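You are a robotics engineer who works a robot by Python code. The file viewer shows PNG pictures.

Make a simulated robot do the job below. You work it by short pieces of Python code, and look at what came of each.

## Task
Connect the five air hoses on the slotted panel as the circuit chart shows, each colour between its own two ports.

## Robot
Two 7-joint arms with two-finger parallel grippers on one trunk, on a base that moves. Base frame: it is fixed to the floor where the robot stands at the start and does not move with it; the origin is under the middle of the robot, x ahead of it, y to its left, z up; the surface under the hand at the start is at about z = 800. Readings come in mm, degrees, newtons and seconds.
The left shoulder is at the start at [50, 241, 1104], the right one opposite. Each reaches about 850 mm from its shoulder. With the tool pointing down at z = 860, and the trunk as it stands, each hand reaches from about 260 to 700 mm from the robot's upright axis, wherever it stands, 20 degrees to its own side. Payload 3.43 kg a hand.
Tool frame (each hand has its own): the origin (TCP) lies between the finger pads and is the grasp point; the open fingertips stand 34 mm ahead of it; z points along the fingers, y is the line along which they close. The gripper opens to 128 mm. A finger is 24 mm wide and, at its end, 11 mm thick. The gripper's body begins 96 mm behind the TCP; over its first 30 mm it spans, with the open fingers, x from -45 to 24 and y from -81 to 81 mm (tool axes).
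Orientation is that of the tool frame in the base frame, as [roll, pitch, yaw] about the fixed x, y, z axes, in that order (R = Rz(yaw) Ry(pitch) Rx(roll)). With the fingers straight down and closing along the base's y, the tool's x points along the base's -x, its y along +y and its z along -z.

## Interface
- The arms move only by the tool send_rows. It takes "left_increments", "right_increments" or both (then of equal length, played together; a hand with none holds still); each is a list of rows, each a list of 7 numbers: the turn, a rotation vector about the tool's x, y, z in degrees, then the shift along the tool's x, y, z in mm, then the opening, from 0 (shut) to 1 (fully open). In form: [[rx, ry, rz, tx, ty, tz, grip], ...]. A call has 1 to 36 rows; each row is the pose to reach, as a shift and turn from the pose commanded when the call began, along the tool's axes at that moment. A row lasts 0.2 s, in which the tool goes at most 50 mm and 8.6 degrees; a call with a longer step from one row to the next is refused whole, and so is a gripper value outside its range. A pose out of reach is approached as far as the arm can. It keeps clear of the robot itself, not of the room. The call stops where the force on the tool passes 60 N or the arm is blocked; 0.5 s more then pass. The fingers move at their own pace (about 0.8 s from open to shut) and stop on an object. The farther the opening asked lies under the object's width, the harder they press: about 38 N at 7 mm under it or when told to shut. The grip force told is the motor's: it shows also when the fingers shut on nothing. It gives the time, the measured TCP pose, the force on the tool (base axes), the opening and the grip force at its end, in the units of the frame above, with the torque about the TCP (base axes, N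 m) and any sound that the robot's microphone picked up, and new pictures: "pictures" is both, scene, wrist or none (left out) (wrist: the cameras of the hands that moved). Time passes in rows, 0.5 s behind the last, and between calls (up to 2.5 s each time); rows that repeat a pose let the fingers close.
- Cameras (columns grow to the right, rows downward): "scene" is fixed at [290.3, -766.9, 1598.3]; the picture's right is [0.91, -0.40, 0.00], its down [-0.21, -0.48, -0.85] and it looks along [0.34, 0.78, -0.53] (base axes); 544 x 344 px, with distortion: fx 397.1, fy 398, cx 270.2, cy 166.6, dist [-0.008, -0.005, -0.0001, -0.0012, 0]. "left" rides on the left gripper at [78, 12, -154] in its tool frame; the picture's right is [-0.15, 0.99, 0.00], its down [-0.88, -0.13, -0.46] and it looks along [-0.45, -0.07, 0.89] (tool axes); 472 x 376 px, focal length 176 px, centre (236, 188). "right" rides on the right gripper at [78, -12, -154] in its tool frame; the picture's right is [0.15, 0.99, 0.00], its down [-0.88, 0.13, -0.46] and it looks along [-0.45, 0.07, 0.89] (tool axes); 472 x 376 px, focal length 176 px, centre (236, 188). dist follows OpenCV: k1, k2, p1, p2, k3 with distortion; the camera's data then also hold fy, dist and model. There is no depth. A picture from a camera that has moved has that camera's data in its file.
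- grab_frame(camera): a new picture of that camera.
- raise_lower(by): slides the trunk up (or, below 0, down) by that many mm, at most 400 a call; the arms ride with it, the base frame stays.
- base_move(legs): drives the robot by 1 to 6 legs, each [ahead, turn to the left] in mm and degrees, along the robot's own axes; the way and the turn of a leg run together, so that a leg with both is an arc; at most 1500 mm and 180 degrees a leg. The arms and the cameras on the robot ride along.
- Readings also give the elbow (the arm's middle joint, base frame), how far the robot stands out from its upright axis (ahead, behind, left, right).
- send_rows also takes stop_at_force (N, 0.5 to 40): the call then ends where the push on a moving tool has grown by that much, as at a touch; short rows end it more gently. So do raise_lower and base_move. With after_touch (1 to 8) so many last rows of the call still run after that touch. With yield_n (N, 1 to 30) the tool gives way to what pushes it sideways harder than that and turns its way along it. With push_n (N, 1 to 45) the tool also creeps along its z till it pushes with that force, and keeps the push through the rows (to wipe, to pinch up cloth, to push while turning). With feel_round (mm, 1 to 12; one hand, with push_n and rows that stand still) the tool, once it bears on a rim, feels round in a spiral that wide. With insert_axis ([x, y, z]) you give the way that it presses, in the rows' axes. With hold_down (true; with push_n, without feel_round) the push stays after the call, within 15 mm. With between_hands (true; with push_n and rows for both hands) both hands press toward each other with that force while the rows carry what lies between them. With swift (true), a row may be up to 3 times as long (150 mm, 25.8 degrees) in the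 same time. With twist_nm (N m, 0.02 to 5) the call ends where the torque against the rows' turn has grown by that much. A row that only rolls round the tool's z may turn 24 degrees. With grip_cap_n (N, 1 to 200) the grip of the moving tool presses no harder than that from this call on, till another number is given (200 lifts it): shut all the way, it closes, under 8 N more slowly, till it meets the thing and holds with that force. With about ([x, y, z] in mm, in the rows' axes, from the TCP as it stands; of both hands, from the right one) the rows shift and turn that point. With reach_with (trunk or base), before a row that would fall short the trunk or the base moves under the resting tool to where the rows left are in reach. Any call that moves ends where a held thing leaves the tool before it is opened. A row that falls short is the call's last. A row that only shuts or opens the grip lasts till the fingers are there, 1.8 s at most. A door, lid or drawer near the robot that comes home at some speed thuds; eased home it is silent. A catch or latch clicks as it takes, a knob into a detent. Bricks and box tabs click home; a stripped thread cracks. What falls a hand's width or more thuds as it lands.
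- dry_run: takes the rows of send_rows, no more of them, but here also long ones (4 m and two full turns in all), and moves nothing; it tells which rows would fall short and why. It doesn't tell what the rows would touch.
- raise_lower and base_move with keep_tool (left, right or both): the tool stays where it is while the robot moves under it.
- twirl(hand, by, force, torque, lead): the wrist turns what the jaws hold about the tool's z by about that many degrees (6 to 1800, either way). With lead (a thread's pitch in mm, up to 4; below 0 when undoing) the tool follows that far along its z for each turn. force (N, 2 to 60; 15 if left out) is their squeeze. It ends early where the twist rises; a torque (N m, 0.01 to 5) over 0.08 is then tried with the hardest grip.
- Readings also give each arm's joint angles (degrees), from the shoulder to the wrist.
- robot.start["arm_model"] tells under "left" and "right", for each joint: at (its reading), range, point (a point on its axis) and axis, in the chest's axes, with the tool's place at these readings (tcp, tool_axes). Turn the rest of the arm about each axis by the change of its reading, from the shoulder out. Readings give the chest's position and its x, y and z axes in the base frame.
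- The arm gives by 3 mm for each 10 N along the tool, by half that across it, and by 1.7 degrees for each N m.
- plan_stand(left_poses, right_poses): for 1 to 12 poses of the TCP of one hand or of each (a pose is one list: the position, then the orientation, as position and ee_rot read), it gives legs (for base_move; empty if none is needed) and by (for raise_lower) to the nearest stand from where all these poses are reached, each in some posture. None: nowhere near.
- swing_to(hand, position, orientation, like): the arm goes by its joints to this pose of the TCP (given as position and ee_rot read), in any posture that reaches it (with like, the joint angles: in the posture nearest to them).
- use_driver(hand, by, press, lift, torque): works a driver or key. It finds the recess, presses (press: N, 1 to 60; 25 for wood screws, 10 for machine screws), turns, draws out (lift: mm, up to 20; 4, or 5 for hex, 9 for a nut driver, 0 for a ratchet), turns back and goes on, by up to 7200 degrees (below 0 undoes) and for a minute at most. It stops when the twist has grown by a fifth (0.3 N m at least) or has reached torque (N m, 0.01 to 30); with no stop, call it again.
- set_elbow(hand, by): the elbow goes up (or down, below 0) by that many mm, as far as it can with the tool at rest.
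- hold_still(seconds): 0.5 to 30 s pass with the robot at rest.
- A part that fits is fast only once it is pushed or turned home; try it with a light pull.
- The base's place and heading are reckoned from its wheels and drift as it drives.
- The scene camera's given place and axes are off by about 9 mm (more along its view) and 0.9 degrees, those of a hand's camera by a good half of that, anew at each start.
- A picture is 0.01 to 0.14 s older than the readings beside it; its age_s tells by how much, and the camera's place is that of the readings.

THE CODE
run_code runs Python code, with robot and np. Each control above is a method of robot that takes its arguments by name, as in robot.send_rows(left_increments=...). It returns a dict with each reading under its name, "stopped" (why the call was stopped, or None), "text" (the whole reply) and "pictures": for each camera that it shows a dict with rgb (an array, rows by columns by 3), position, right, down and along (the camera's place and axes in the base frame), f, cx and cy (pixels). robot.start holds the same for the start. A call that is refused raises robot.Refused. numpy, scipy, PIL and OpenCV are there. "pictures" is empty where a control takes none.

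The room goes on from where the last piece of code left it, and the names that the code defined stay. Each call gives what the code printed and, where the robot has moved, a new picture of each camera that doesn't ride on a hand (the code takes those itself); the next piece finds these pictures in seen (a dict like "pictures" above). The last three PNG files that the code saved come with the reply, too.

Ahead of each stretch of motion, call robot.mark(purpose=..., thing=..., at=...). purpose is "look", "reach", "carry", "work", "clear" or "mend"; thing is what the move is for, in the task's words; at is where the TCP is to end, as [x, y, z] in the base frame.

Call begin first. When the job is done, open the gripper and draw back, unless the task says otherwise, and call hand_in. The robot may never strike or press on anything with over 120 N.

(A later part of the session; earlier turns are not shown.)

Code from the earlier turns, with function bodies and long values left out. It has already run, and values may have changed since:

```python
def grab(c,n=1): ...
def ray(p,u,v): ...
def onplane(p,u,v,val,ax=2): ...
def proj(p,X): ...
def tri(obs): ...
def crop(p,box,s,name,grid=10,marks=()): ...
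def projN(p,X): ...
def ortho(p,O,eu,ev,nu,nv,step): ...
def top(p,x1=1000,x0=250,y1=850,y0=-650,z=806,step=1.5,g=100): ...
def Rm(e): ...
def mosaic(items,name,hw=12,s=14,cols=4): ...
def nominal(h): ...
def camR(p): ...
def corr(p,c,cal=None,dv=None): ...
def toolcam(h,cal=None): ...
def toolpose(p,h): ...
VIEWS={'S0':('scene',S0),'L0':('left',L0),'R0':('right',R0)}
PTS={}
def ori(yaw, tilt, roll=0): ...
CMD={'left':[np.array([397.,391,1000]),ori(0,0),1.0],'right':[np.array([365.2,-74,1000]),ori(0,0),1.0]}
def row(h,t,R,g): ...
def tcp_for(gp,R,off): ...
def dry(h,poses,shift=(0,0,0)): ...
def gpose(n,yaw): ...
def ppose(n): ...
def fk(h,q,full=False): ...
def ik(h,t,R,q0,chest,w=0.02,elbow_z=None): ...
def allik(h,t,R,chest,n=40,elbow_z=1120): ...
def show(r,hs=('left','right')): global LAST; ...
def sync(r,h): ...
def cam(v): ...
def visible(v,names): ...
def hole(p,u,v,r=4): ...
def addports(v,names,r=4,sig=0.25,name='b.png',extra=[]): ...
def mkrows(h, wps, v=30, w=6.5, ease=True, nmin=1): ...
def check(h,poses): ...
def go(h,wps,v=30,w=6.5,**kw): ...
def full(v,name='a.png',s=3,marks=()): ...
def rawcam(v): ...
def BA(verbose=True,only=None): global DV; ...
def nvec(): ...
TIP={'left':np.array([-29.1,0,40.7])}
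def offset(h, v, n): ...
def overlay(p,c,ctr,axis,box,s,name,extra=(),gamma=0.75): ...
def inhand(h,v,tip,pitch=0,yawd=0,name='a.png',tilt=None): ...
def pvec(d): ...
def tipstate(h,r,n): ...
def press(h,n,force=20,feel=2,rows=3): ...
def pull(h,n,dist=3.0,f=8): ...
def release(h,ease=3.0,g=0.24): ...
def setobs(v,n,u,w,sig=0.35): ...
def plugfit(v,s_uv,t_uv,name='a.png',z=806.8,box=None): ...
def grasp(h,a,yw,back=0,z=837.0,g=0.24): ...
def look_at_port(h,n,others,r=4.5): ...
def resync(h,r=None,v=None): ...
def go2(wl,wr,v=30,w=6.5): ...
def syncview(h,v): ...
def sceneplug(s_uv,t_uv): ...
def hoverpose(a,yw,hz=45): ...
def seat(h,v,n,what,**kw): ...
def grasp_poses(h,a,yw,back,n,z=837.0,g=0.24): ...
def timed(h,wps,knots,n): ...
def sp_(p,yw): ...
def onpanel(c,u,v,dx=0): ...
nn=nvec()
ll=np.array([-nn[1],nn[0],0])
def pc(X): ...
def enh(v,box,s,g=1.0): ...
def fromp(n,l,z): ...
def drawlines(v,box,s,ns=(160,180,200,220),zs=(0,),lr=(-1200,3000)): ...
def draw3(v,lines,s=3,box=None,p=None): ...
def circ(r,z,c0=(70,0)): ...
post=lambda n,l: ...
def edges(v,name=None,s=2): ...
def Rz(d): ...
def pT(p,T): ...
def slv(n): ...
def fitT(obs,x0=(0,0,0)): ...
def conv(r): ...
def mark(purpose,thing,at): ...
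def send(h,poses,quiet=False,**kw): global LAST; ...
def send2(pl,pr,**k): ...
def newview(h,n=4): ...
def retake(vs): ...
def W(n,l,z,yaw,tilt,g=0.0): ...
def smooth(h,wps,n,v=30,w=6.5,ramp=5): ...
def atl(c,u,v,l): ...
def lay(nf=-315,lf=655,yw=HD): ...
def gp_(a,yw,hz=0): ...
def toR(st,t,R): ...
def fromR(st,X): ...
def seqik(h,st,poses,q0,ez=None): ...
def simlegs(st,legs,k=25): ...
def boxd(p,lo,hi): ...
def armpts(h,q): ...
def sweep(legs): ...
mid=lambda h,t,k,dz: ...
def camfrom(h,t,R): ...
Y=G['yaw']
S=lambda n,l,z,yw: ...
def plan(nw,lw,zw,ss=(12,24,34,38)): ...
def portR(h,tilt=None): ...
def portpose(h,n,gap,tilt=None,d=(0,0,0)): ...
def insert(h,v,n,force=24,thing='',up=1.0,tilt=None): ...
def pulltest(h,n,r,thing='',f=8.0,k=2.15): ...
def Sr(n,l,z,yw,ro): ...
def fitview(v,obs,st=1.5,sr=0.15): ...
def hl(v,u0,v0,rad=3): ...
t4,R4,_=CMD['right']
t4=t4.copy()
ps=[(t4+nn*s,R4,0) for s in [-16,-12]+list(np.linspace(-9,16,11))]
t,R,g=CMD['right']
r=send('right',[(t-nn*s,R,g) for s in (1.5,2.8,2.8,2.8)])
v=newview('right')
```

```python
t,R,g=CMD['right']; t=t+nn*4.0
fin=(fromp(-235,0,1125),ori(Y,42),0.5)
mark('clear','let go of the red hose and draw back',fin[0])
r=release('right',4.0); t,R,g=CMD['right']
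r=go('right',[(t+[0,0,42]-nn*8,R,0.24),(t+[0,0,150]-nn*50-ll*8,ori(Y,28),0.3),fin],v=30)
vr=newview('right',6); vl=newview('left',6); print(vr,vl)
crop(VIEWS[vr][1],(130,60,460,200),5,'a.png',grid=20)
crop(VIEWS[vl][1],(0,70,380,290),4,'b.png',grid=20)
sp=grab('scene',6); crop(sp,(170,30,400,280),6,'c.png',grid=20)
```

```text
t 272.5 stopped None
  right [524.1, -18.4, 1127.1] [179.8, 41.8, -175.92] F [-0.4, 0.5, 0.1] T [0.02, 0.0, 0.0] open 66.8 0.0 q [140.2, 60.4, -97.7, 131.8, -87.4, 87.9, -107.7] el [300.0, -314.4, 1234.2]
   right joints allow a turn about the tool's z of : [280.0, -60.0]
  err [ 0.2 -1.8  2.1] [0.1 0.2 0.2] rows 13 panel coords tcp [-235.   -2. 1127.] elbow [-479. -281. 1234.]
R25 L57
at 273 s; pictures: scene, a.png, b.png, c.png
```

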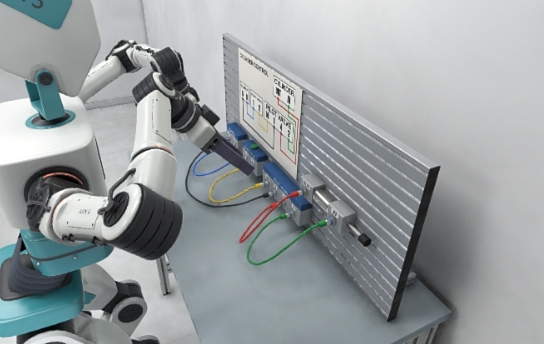

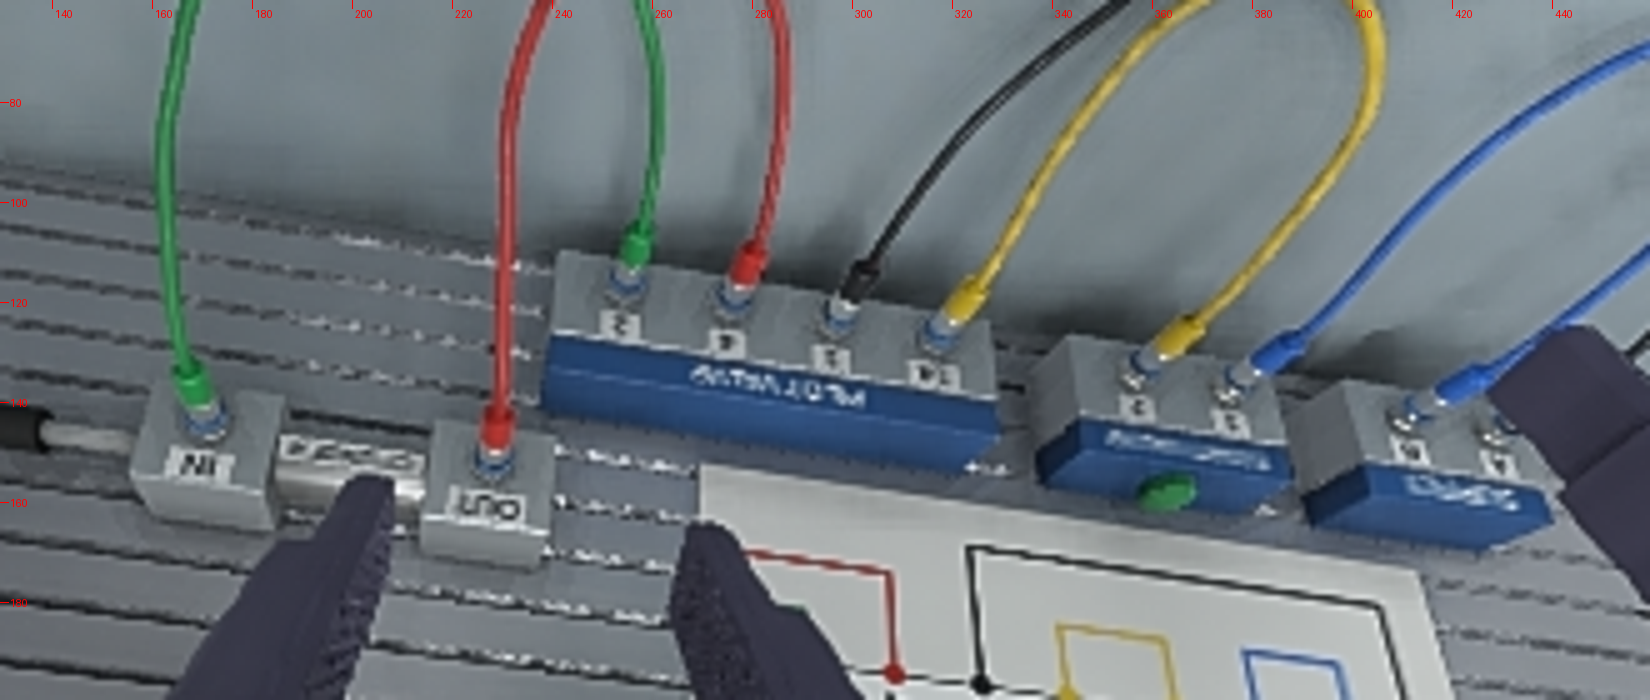

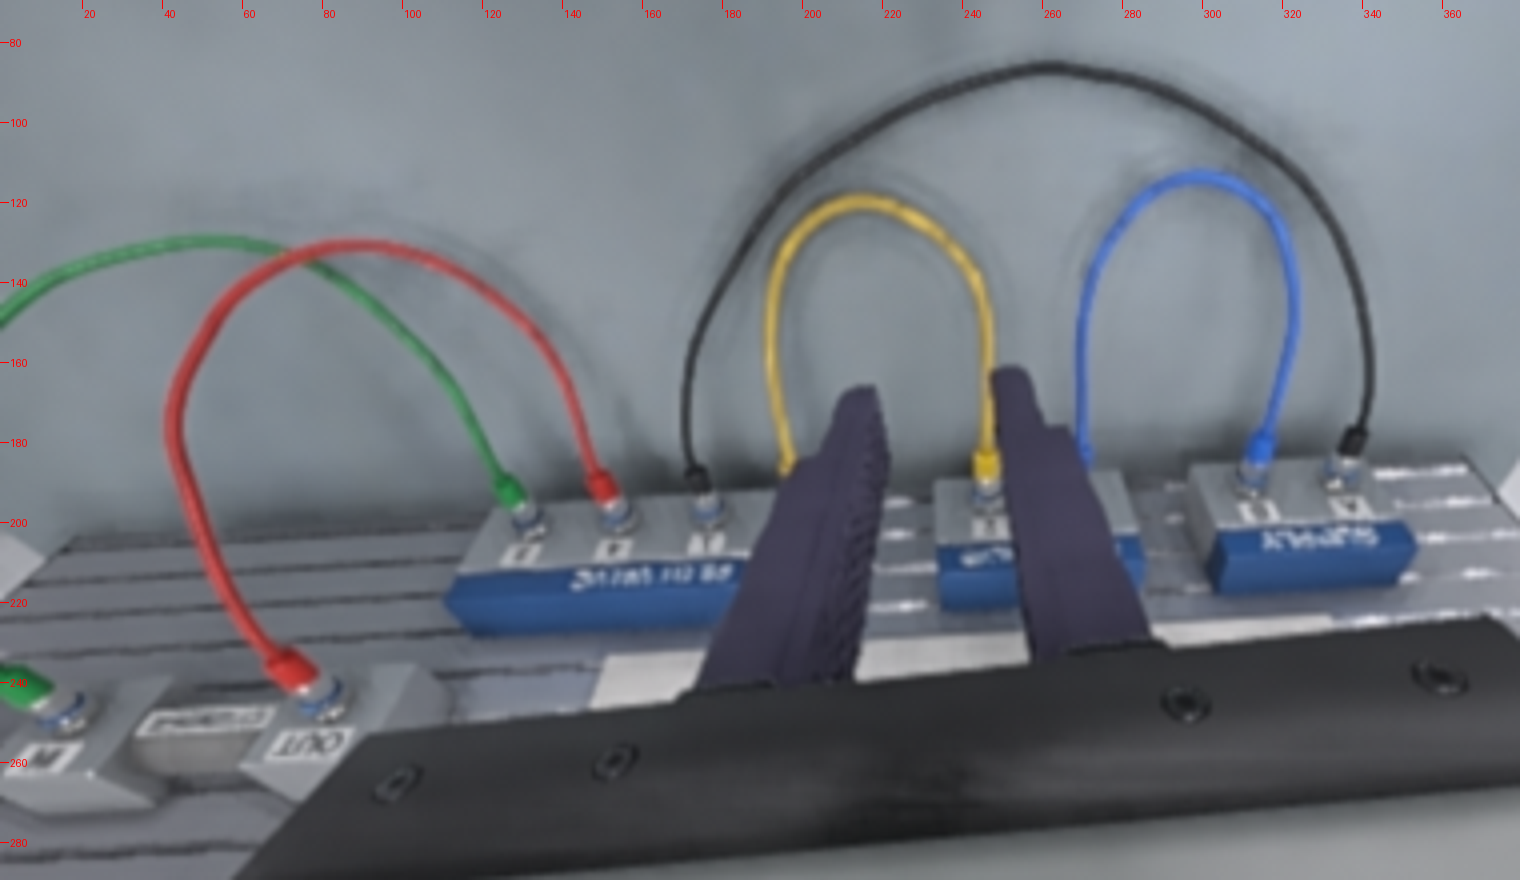

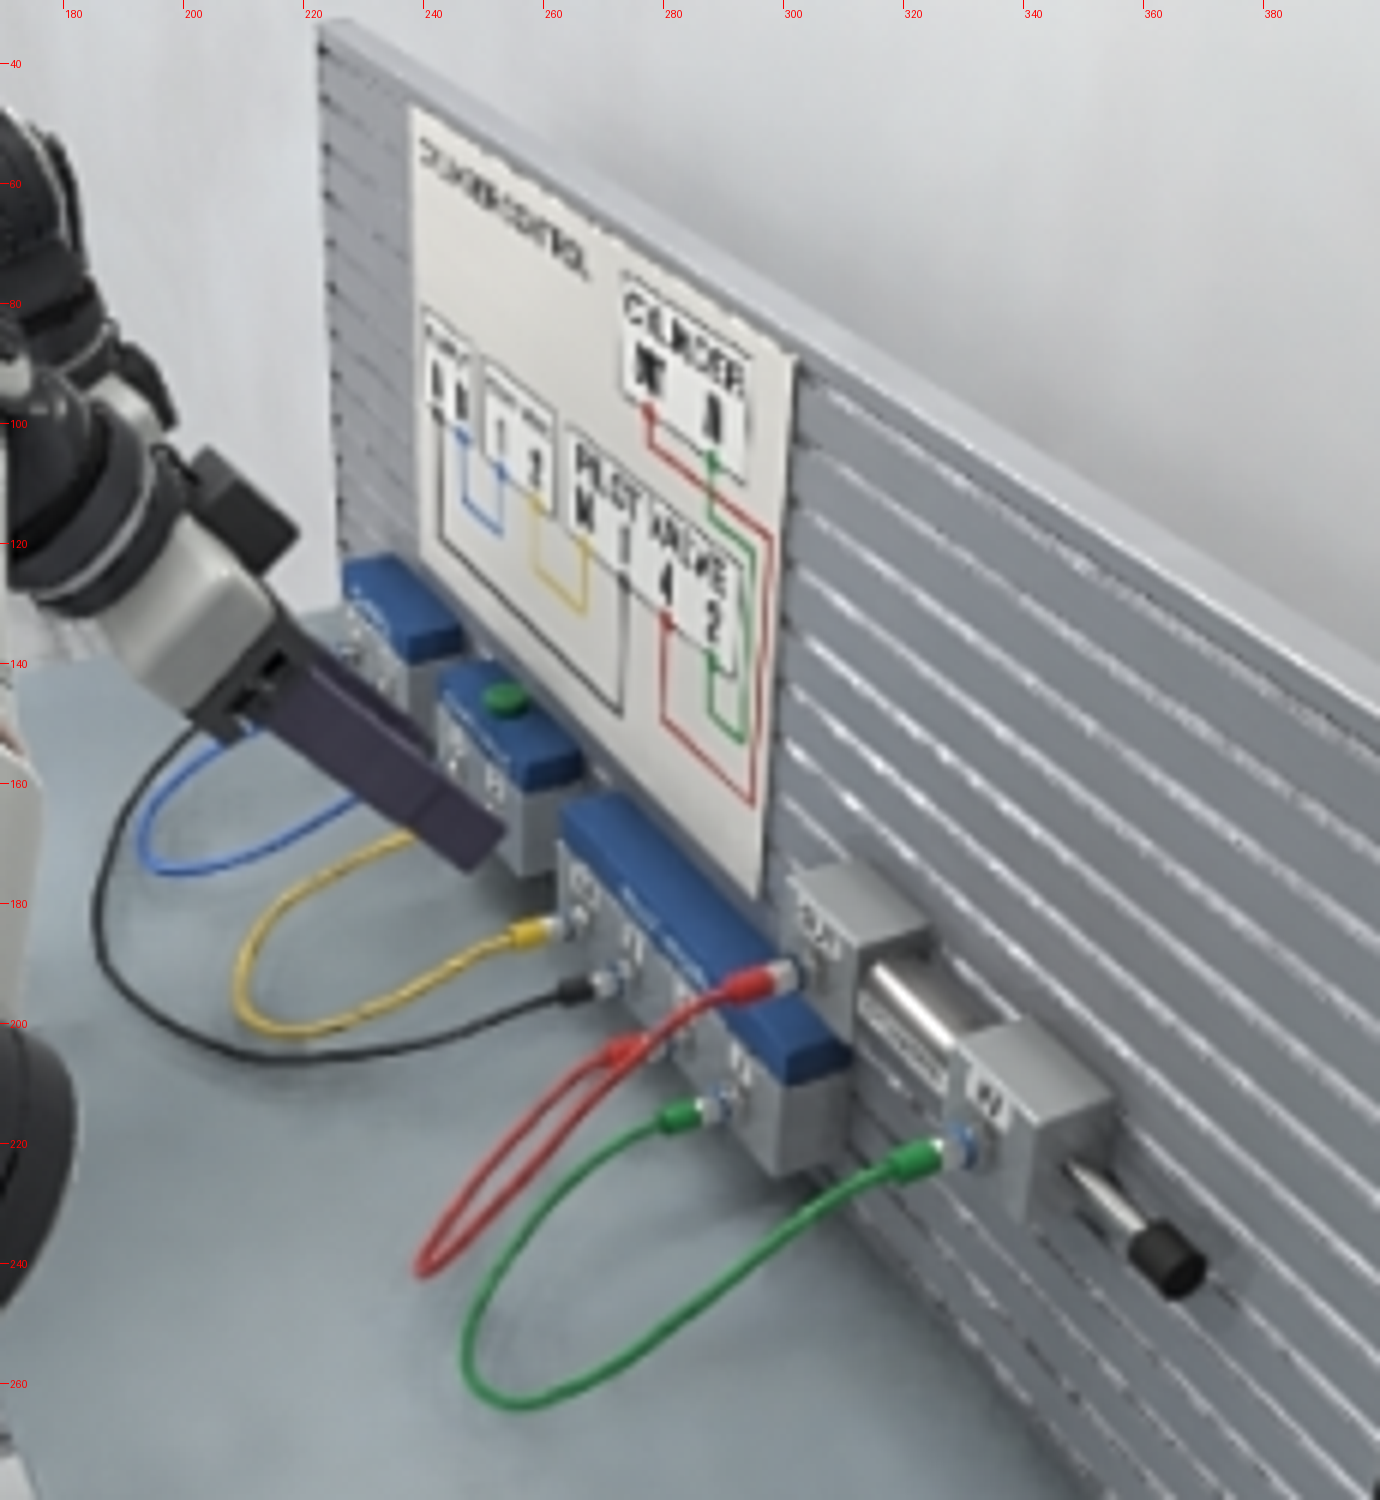

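```python
its=[]
for v,ks in(('R25',['IN','OUT','P2','P4','P1','P14','S2','S1','B']),('L57',['OUT','P2','P4','P1','S2','B','A'])):
    c=cam(v)
    for k in ks:
        u=proj(c,PTS[k]-nn*12); its.append((VIEWS[v][1],u[0],u[1],f'{v} {k}',[proj(c,slv(k))]))
mosaic(its,'a.png',hw=12,s=14,cols=4)
```

```text
at 273 s; pictures: a.png
```

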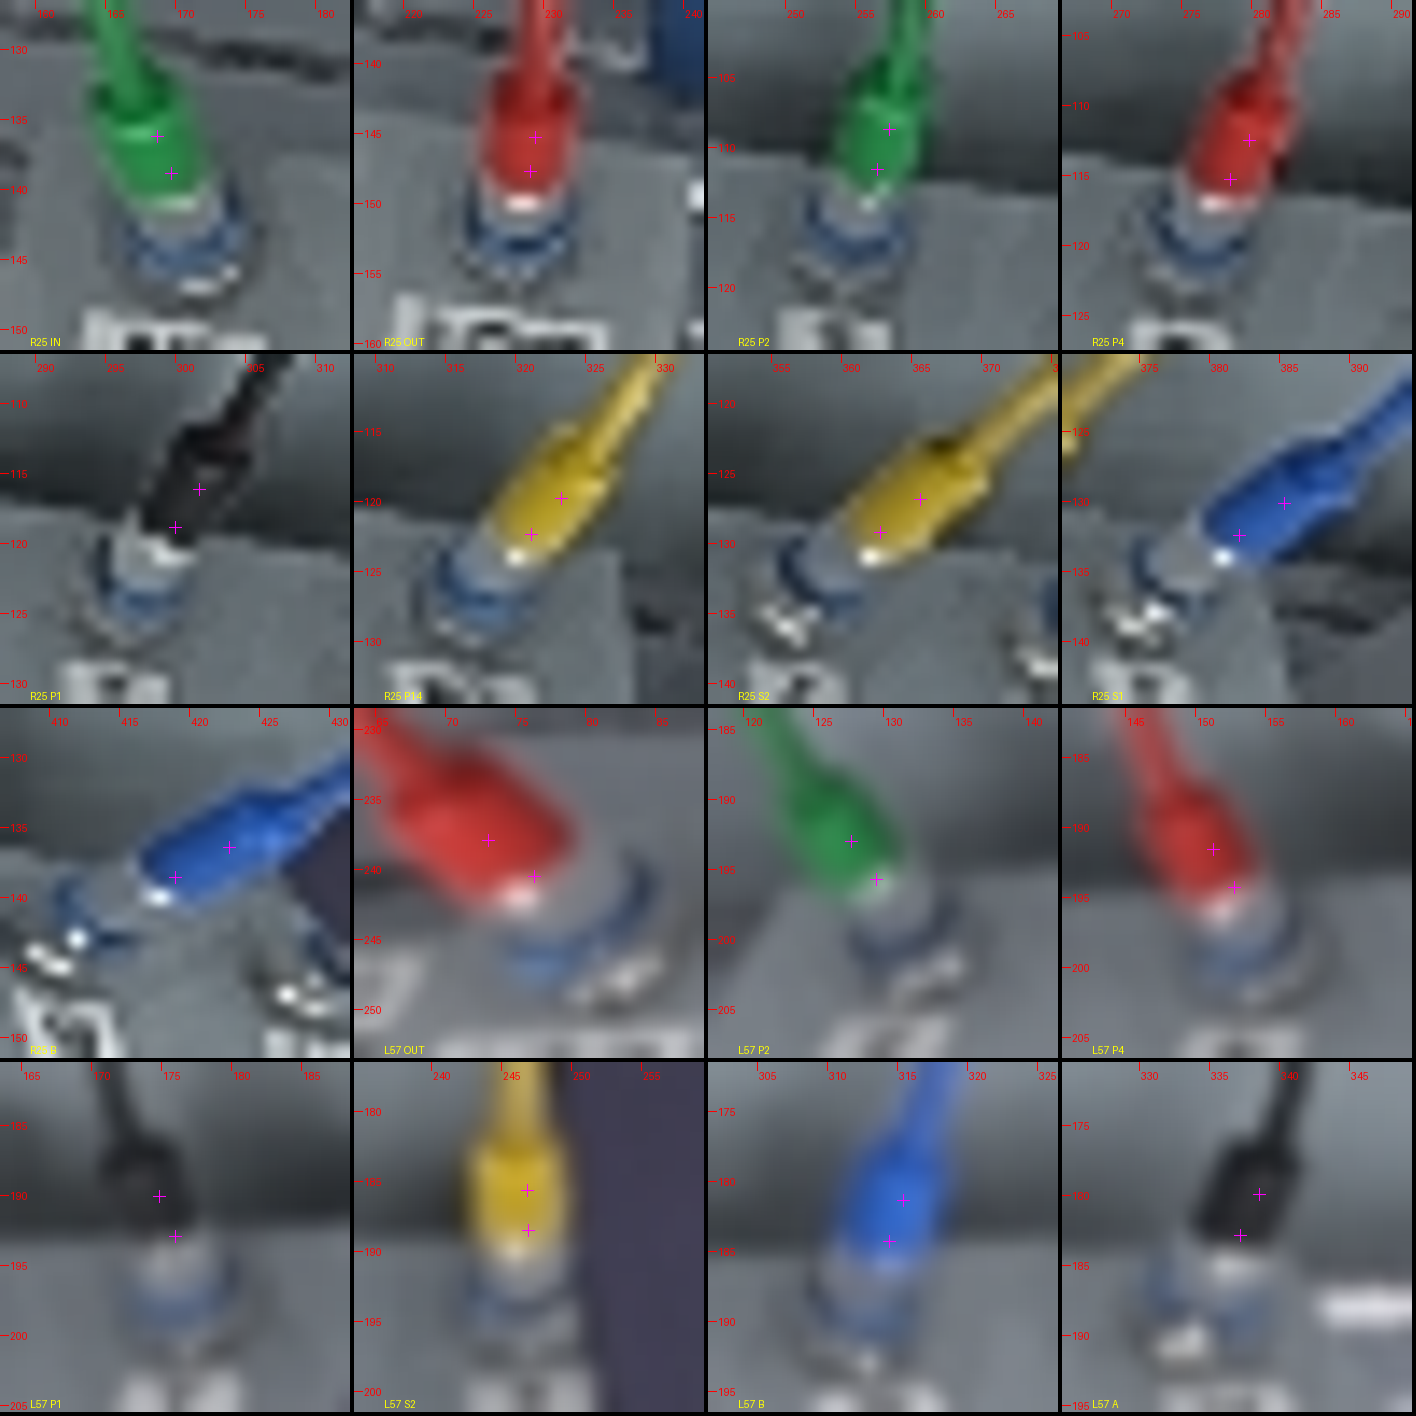

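Request:
hand_in()

```text
Handed in.
```

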